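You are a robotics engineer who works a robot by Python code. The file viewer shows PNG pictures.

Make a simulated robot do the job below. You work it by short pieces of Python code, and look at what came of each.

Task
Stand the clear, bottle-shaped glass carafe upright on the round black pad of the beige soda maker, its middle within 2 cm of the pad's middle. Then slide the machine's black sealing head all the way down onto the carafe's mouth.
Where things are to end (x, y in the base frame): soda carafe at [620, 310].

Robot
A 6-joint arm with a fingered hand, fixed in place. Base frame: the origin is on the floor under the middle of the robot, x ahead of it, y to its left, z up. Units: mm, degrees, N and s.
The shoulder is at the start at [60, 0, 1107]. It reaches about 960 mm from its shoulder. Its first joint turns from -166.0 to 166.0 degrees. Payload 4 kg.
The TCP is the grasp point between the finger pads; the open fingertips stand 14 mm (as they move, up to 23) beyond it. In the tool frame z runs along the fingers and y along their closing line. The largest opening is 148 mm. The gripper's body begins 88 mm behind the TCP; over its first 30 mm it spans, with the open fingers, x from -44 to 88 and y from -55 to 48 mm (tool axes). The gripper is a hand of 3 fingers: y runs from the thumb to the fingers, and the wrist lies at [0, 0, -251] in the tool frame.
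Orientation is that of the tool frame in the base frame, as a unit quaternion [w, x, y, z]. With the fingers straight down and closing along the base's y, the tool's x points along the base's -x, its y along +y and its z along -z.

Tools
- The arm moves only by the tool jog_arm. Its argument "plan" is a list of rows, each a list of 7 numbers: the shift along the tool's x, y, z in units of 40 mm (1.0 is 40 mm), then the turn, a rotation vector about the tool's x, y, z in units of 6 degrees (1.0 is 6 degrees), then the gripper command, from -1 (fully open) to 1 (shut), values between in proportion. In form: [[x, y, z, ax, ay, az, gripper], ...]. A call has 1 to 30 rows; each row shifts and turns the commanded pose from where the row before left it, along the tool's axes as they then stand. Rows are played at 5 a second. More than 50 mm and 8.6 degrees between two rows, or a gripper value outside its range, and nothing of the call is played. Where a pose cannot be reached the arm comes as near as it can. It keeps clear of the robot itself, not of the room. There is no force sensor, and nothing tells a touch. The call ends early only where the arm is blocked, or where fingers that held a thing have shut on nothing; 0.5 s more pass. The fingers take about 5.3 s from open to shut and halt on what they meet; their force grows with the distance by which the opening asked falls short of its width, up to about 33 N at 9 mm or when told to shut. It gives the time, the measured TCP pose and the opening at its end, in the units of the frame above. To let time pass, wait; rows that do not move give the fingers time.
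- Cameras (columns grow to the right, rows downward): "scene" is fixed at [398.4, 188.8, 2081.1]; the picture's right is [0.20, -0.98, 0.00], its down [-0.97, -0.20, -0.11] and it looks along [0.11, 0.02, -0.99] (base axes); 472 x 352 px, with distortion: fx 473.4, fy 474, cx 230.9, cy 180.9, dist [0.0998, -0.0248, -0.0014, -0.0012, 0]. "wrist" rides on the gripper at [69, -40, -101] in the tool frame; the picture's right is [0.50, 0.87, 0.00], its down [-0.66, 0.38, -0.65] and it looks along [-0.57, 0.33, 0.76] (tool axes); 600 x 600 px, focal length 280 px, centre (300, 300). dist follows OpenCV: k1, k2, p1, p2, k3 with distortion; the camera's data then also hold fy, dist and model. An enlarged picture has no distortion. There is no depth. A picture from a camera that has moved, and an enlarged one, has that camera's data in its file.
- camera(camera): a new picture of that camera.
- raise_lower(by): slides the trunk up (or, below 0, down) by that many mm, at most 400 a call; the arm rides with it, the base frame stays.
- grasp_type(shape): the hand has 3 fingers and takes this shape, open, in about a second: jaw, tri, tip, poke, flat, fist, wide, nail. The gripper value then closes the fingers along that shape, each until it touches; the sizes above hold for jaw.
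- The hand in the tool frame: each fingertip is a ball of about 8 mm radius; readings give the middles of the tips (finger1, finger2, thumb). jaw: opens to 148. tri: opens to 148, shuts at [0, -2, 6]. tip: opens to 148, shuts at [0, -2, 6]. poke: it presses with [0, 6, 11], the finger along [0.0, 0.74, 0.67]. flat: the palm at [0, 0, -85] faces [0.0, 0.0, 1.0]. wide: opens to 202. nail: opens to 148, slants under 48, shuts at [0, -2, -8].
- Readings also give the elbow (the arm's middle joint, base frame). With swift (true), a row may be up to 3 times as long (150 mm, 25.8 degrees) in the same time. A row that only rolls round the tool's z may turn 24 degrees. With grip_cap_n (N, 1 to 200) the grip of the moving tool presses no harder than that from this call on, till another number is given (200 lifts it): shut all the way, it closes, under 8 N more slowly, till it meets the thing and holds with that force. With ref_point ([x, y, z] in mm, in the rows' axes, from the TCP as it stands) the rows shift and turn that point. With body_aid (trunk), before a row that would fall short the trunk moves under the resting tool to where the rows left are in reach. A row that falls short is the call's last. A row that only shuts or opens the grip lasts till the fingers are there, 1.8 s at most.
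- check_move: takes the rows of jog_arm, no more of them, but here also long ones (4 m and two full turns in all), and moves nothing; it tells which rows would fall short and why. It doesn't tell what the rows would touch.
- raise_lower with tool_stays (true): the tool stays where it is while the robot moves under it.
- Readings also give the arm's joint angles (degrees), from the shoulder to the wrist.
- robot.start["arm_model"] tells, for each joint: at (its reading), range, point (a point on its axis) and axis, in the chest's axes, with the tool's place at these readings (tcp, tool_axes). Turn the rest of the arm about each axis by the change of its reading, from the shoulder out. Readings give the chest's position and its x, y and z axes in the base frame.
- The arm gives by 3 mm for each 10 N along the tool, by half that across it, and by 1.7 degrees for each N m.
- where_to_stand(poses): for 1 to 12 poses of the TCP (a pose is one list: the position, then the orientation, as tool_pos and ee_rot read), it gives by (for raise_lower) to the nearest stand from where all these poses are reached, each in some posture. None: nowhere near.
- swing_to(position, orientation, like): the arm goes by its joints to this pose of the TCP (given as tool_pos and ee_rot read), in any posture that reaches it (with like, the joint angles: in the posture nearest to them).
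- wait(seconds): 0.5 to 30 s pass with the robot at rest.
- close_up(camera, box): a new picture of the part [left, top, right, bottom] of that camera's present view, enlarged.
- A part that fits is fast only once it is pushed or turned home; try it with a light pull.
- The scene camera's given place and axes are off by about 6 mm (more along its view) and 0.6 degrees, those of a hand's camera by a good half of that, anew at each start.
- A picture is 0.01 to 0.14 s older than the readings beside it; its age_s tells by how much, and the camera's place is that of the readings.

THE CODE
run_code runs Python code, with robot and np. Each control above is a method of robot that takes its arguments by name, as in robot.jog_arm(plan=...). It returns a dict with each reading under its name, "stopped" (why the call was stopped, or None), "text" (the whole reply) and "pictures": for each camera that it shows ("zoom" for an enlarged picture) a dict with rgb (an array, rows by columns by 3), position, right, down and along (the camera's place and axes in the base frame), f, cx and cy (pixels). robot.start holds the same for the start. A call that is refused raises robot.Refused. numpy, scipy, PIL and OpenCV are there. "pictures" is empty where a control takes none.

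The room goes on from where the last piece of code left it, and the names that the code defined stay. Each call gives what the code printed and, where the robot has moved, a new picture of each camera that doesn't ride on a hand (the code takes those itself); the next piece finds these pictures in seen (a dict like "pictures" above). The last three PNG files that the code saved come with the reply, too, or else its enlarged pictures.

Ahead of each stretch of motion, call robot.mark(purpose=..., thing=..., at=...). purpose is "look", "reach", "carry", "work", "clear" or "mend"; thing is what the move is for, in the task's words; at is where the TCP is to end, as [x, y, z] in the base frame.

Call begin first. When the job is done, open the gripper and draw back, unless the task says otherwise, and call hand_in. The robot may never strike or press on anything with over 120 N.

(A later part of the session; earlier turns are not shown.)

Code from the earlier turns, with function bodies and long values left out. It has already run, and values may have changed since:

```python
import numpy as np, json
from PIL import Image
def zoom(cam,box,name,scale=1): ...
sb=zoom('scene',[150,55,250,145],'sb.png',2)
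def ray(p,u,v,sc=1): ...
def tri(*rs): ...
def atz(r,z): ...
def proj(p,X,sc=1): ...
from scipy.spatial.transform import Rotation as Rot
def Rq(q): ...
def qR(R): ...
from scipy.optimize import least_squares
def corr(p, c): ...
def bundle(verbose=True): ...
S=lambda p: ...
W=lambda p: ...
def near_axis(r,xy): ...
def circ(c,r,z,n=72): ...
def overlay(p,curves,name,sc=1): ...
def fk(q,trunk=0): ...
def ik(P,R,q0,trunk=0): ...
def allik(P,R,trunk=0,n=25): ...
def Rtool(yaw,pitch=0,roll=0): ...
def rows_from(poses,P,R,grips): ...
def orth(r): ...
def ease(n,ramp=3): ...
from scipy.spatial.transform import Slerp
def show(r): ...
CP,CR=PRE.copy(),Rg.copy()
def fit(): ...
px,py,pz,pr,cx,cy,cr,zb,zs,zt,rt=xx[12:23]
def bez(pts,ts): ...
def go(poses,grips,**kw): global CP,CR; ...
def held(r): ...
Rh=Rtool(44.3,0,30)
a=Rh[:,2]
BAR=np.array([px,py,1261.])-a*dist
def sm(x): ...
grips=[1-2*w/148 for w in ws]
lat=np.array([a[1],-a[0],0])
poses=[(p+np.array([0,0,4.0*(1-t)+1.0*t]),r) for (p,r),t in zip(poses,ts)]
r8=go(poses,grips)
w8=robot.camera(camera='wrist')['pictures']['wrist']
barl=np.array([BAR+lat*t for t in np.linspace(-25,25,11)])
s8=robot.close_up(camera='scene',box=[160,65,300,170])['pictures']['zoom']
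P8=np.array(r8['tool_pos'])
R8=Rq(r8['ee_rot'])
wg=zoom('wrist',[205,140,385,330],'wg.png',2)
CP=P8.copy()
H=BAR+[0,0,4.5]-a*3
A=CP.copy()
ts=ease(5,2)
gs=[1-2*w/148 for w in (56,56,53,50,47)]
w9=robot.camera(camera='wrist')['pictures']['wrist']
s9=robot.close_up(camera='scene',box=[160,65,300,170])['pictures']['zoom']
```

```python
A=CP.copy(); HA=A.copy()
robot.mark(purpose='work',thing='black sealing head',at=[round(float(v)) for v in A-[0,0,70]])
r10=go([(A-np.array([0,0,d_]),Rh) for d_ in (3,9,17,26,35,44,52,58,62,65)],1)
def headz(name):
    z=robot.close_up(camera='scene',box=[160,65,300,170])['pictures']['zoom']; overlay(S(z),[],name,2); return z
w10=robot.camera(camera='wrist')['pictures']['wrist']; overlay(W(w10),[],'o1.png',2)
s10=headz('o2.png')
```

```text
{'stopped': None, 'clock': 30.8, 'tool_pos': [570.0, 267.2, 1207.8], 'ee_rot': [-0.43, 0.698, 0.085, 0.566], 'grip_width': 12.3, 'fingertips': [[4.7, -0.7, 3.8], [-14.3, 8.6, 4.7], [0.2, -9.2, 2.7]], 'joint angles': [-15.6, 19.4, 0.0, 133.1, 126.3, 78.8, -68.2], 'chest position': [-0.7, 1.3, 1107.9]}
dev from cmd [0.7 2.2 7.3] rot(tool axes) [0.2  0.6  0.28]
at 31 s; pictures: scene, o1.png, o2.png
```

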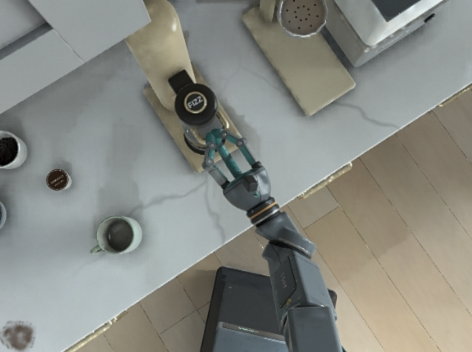

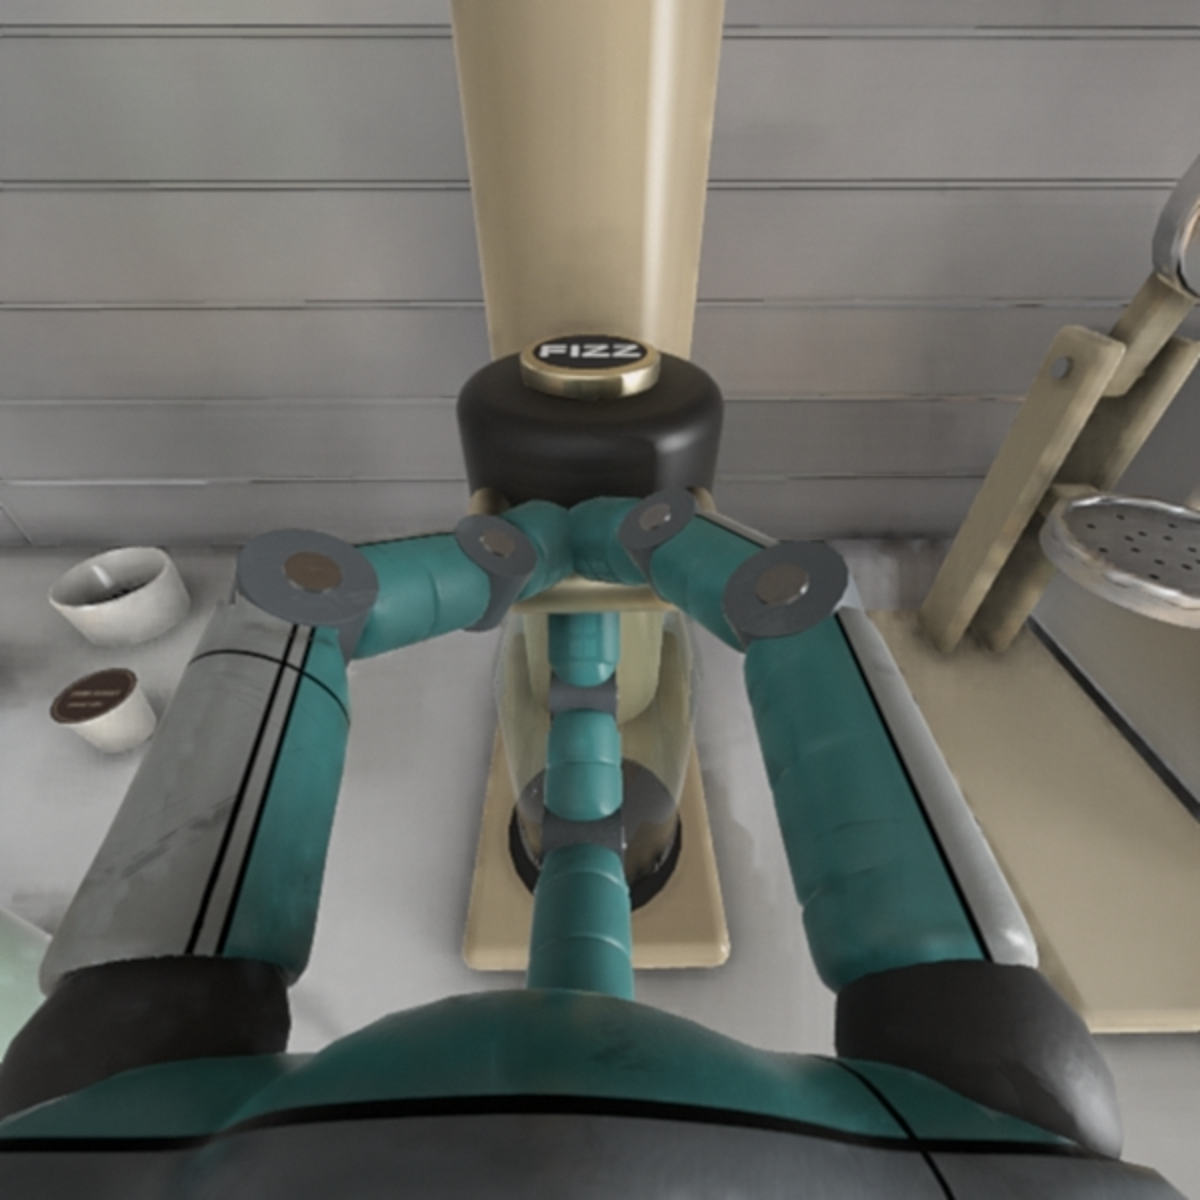

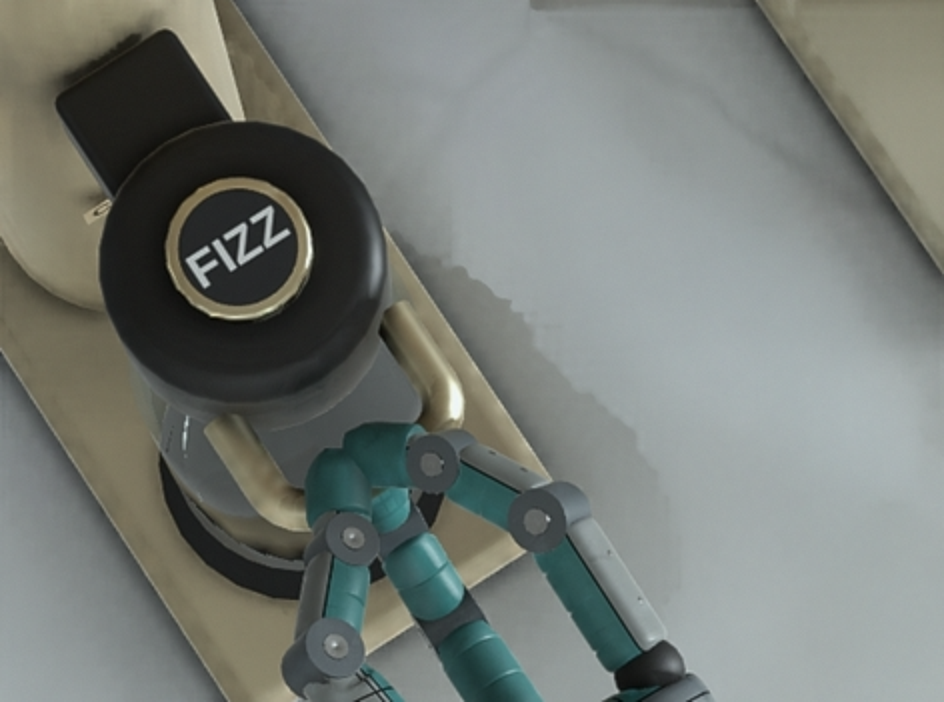

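```python
import cv2
def fizz_z(guess):
    z=robot.close_up(camera='scene',box=[156,74,236,134])['pictures']['zoom']
    g=cv2.cvtColor(z['rgb'],cv2.COLOR_RGB2GRAY).astype(float)
    from scipy.ndimage import map_coordinates
    c=proj(S(z),[px,py,guess]); r0=15.5*z['f']/(2081-guess)/1.02
    for _ in range(4):
        ptsx=[]
        for th in np.linspace(0,2*np.pi,90,endpoint=False):
            rr=np.arange(r0-5,r0+6,.25); v=map_coordinates(g,[c[1]+rr*np.sin(th),c[0]+rr*np.cos(th)],order=1)
            k=np.argmax(v[6:]-v[:-6])+3; ptsx.append(c+rr[k]*np.array([np.cos(th),np.sin(th)]))
        ptsx=np.array(ptsx)
        so=least_squares(lambda x:np.linalg.norm(ptsx-x[:2],axis=1)-x[2],[*c,r0],loss='cauchy',f_scale=.5); c,r0=so.x[:2],so.x[2]
    print('button px',c.round(2),round(r0,2),near_axis(ray(S(z),*c),[px,py])); return z
za=fizz_z(1235)
r11=go([(HA-np.array([0,0,d_]),Rh) for d_ in (67,69)],1)
zb_=fizz_z(1233)
Image.fromarray(np.hstack([za['rgb'],zb_['rgb']])).save('o1.png')
```

```text
button px [230.75 163.62] 52.01 (array([ 618. ,  312.3, 1236.2]), -0.2)
{'stopped': None, 'clock': 31.5, 'tool_pos': [570.4, 266.7, 1206.9], 'ee_rot': [-0.434, 0.696, 0.083, 0.566], 'grip_width': 12.5, 'fingertips': [[6.6, -2.2, 3.5], [-12.9, 6.7, 4.4], [0.4, -11.7, 2.2]], 'joint angles': [-15.5, 19.8, 0.0, 133.1, 126.1, 79.6, -68.3], 'chest position': [-1.0, 1.1, 1108.0]}
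dev from cmd [ 1.1  1.7 10.4] rot(tool axes) [0.49 0.87 0.68]
button px [230.76 163.66] 52.01 (array([ 618. ,  312.3, 1236.1]), -0.2)
at 31 s; pictures: scene, o1.png
```

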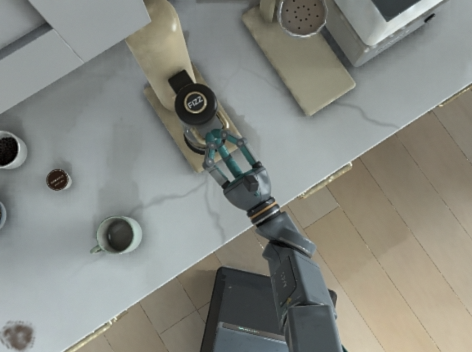

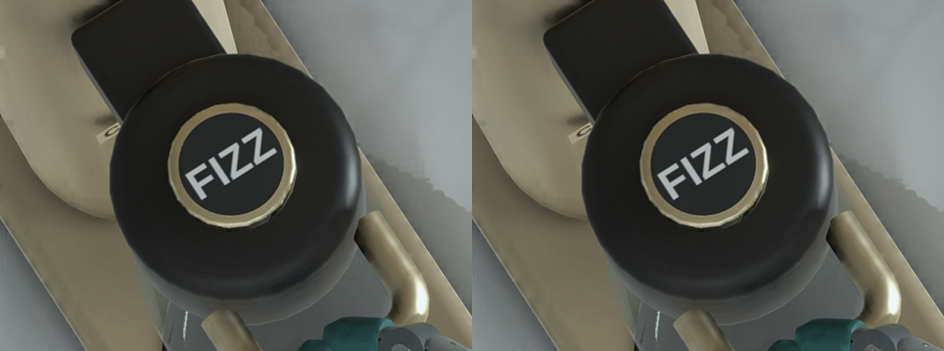

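```python
E=np.array([520,170,1160.]); Re=Rtool(55,0,30)
robot.mark(purpose='clear',thing='black sealing head',at=[round(float(v)) for v in E])
B=HA-np.array([0,0,59.5])
gw=lambda w:1-2*w/148
p1=[(HA-np.array([0,0,64]),Rh),(B,Rh),(B,Rh)]; g1=[gw(30),gw(45),gw(56)]
ts=ease(10); pts=bez([B,B-a*55,B-a*70+[0,0,-10],E],ts); sl3=Slerp([0,1],Rot.from_matrix([Rh,Re]))
p2=[(p,sl3(sm(t)).as_matrix()) for p,t in zip(pts,ts)]; g2=[gw(w) for w in np.linspace(66,148,10)]
ck=robot.check_move(plan=rows_from(p1+p2,CP,CR,g1+g2))['text']; print(ck)
if 'every row is in reach' in ck:
    r12=go(p1,g1)
    if r12['grip_width']>40:
        r13=go(p2,g2)
zc=fizz_z(1235)
w13=robot.camera(camera='wrist')['pictures']['wrist']; overlay(W(w13),[],'o1.png',2)
u,v=proj(W(w13),[px,py,1180]); wh=zoom('wrist',[int(u-70),max(0,int(v-70)),int(u+70),max(0,int(v-70))+140],'wh.png',2)
s13=headz('o2.png')
```

```text
every row is in reach
fingertips at the last pose, as now bent (base frame): [[523.0, 173.0, 1166.0], [523.0, 176.0, 1145.0], [514.0, 179.0, 1165.0]]
{'stopped': None, 'clock': 33.1, 'tool_pos': [569.1, 266.7, 1207.0], 'ee_rot': [-0.426, 0.702, 0.087, 0.564], 'grip_width': 55.9, 'fingertips': [[31.4, 17.7, 5.9], [-31.1, 18.2, 6.1], [0.5, -36.3, 6.3]], 'joint angles': [-15.5, 19.0, 0.0, 133.4, 126.2, 78.0, -67.8], 'chest position': [-0.8, 0.9, 1105.6]}
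dev from cmd [-0.2  1.7  1. ] rot(tool axes) [-0.17  0.05 -0.  ]
{'stopped': None, 'clock': 35.6, 'tool_pos': [521.6, 170.4, 1160.8], 'ee_rot': [-0.478, 0.692, 0.151, 0.52], 'grip_width': 147.9, 'fingertips': [[70.4, 40.9, 5.6], [-70.6, 42.4, 6.1], [-0.8, -81.9, 5.4]], 'joint angles': [6.3, 24.0, 0.0, 139.8, 87.6, 98.8, -75.8], 'chest position': [-0.8, 0.6, 1105.6]}
dev from cmd [1.6 0.4 0.8] rot(tool axes) [-0.17 -0.09  0.28]
button px [230.69 163.64] 52.02 (array([ 618. ,  312.3, 1236.2]), -0.2)
wh.png (600, 600, 3) {'f': 1201.2, 'cx': 325.7, 'cy': 968.6}
at 36 s; pictures: scene, o1.png, wh.png, o2.png
```

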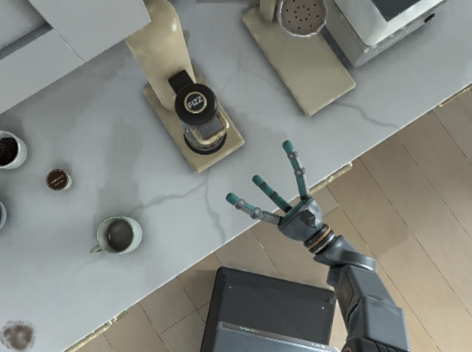

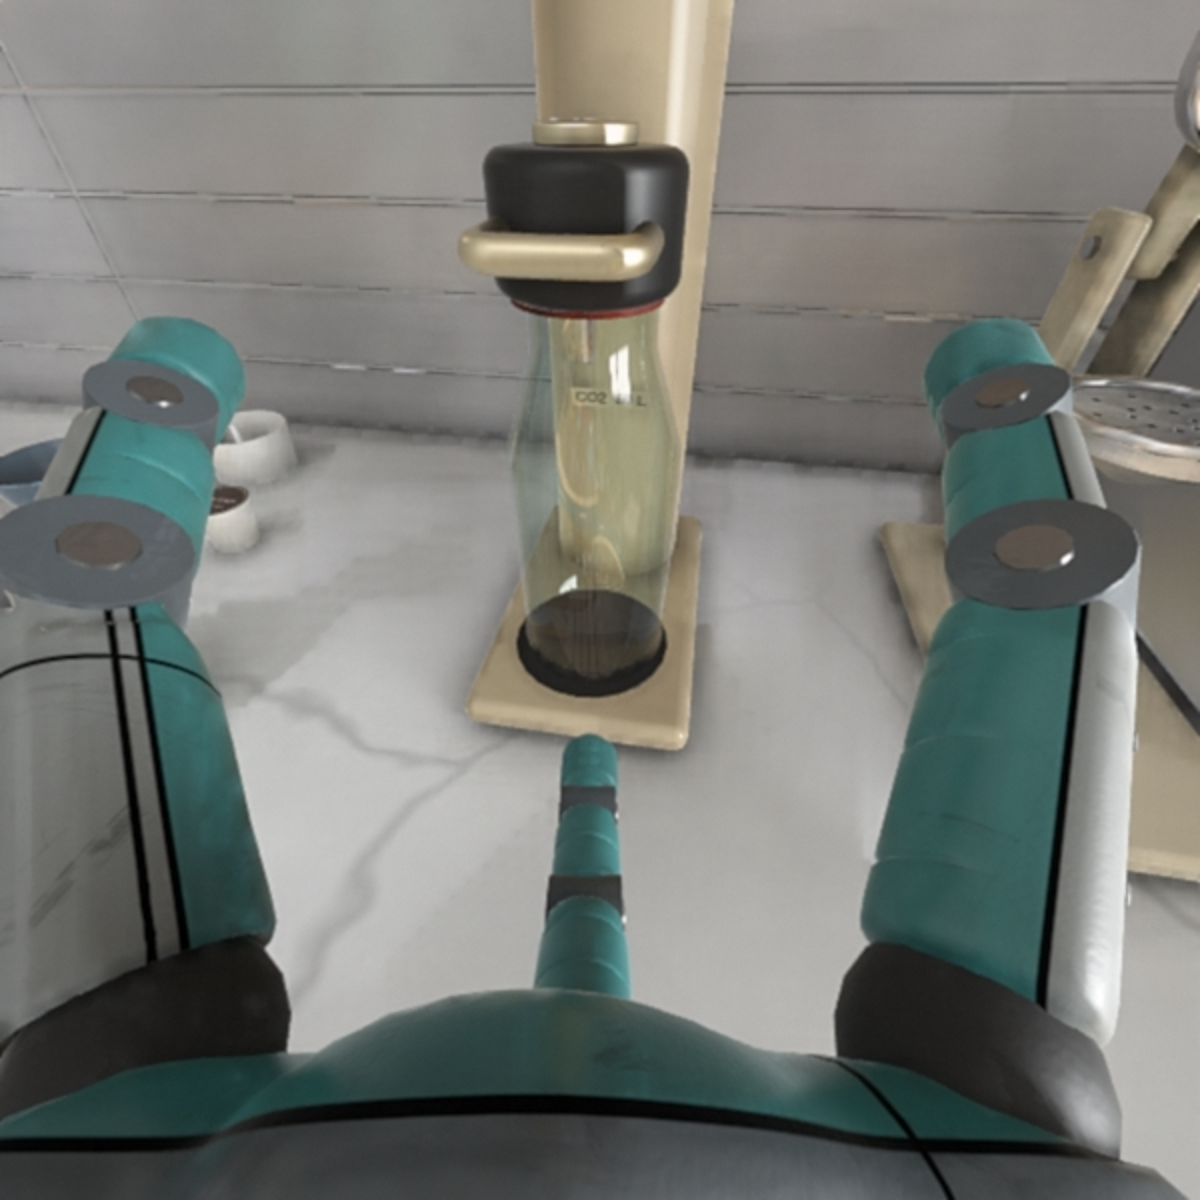

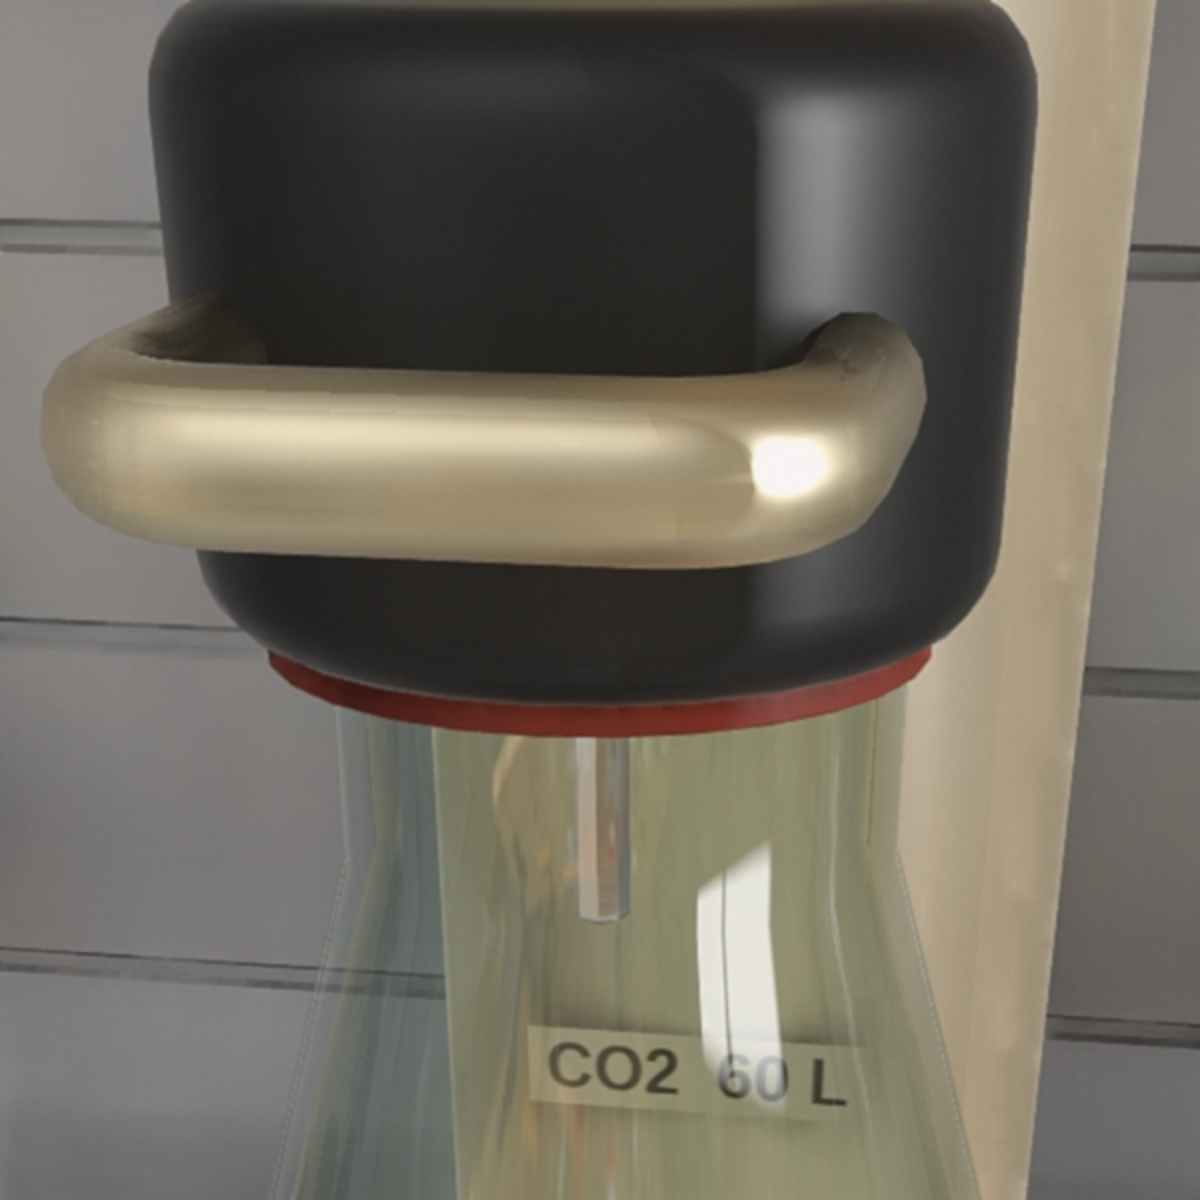

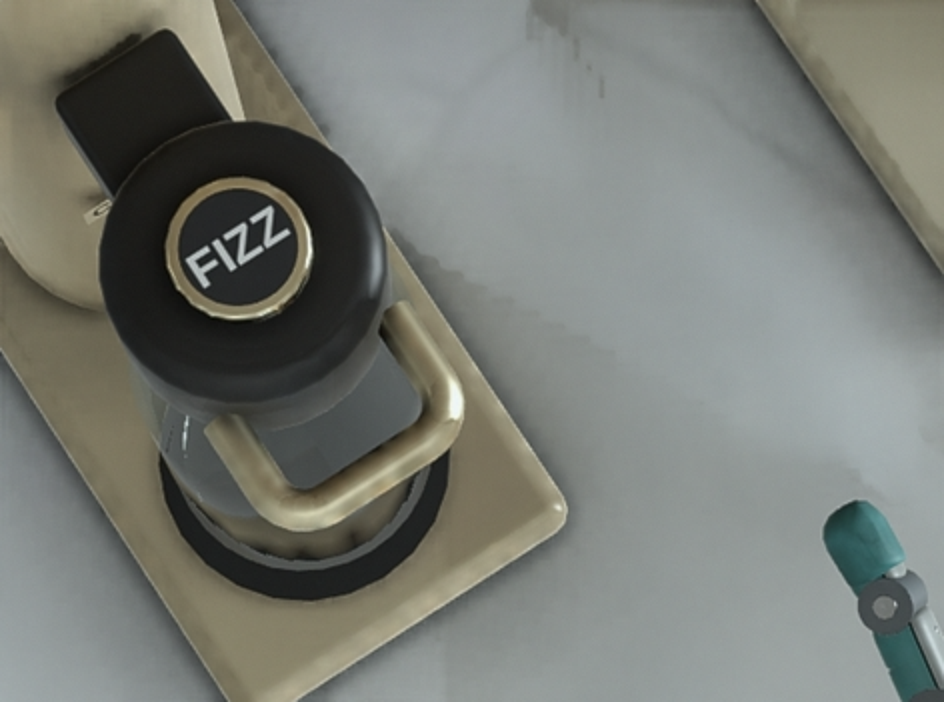

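Request:
hand_in()

```text
Handed in.
```

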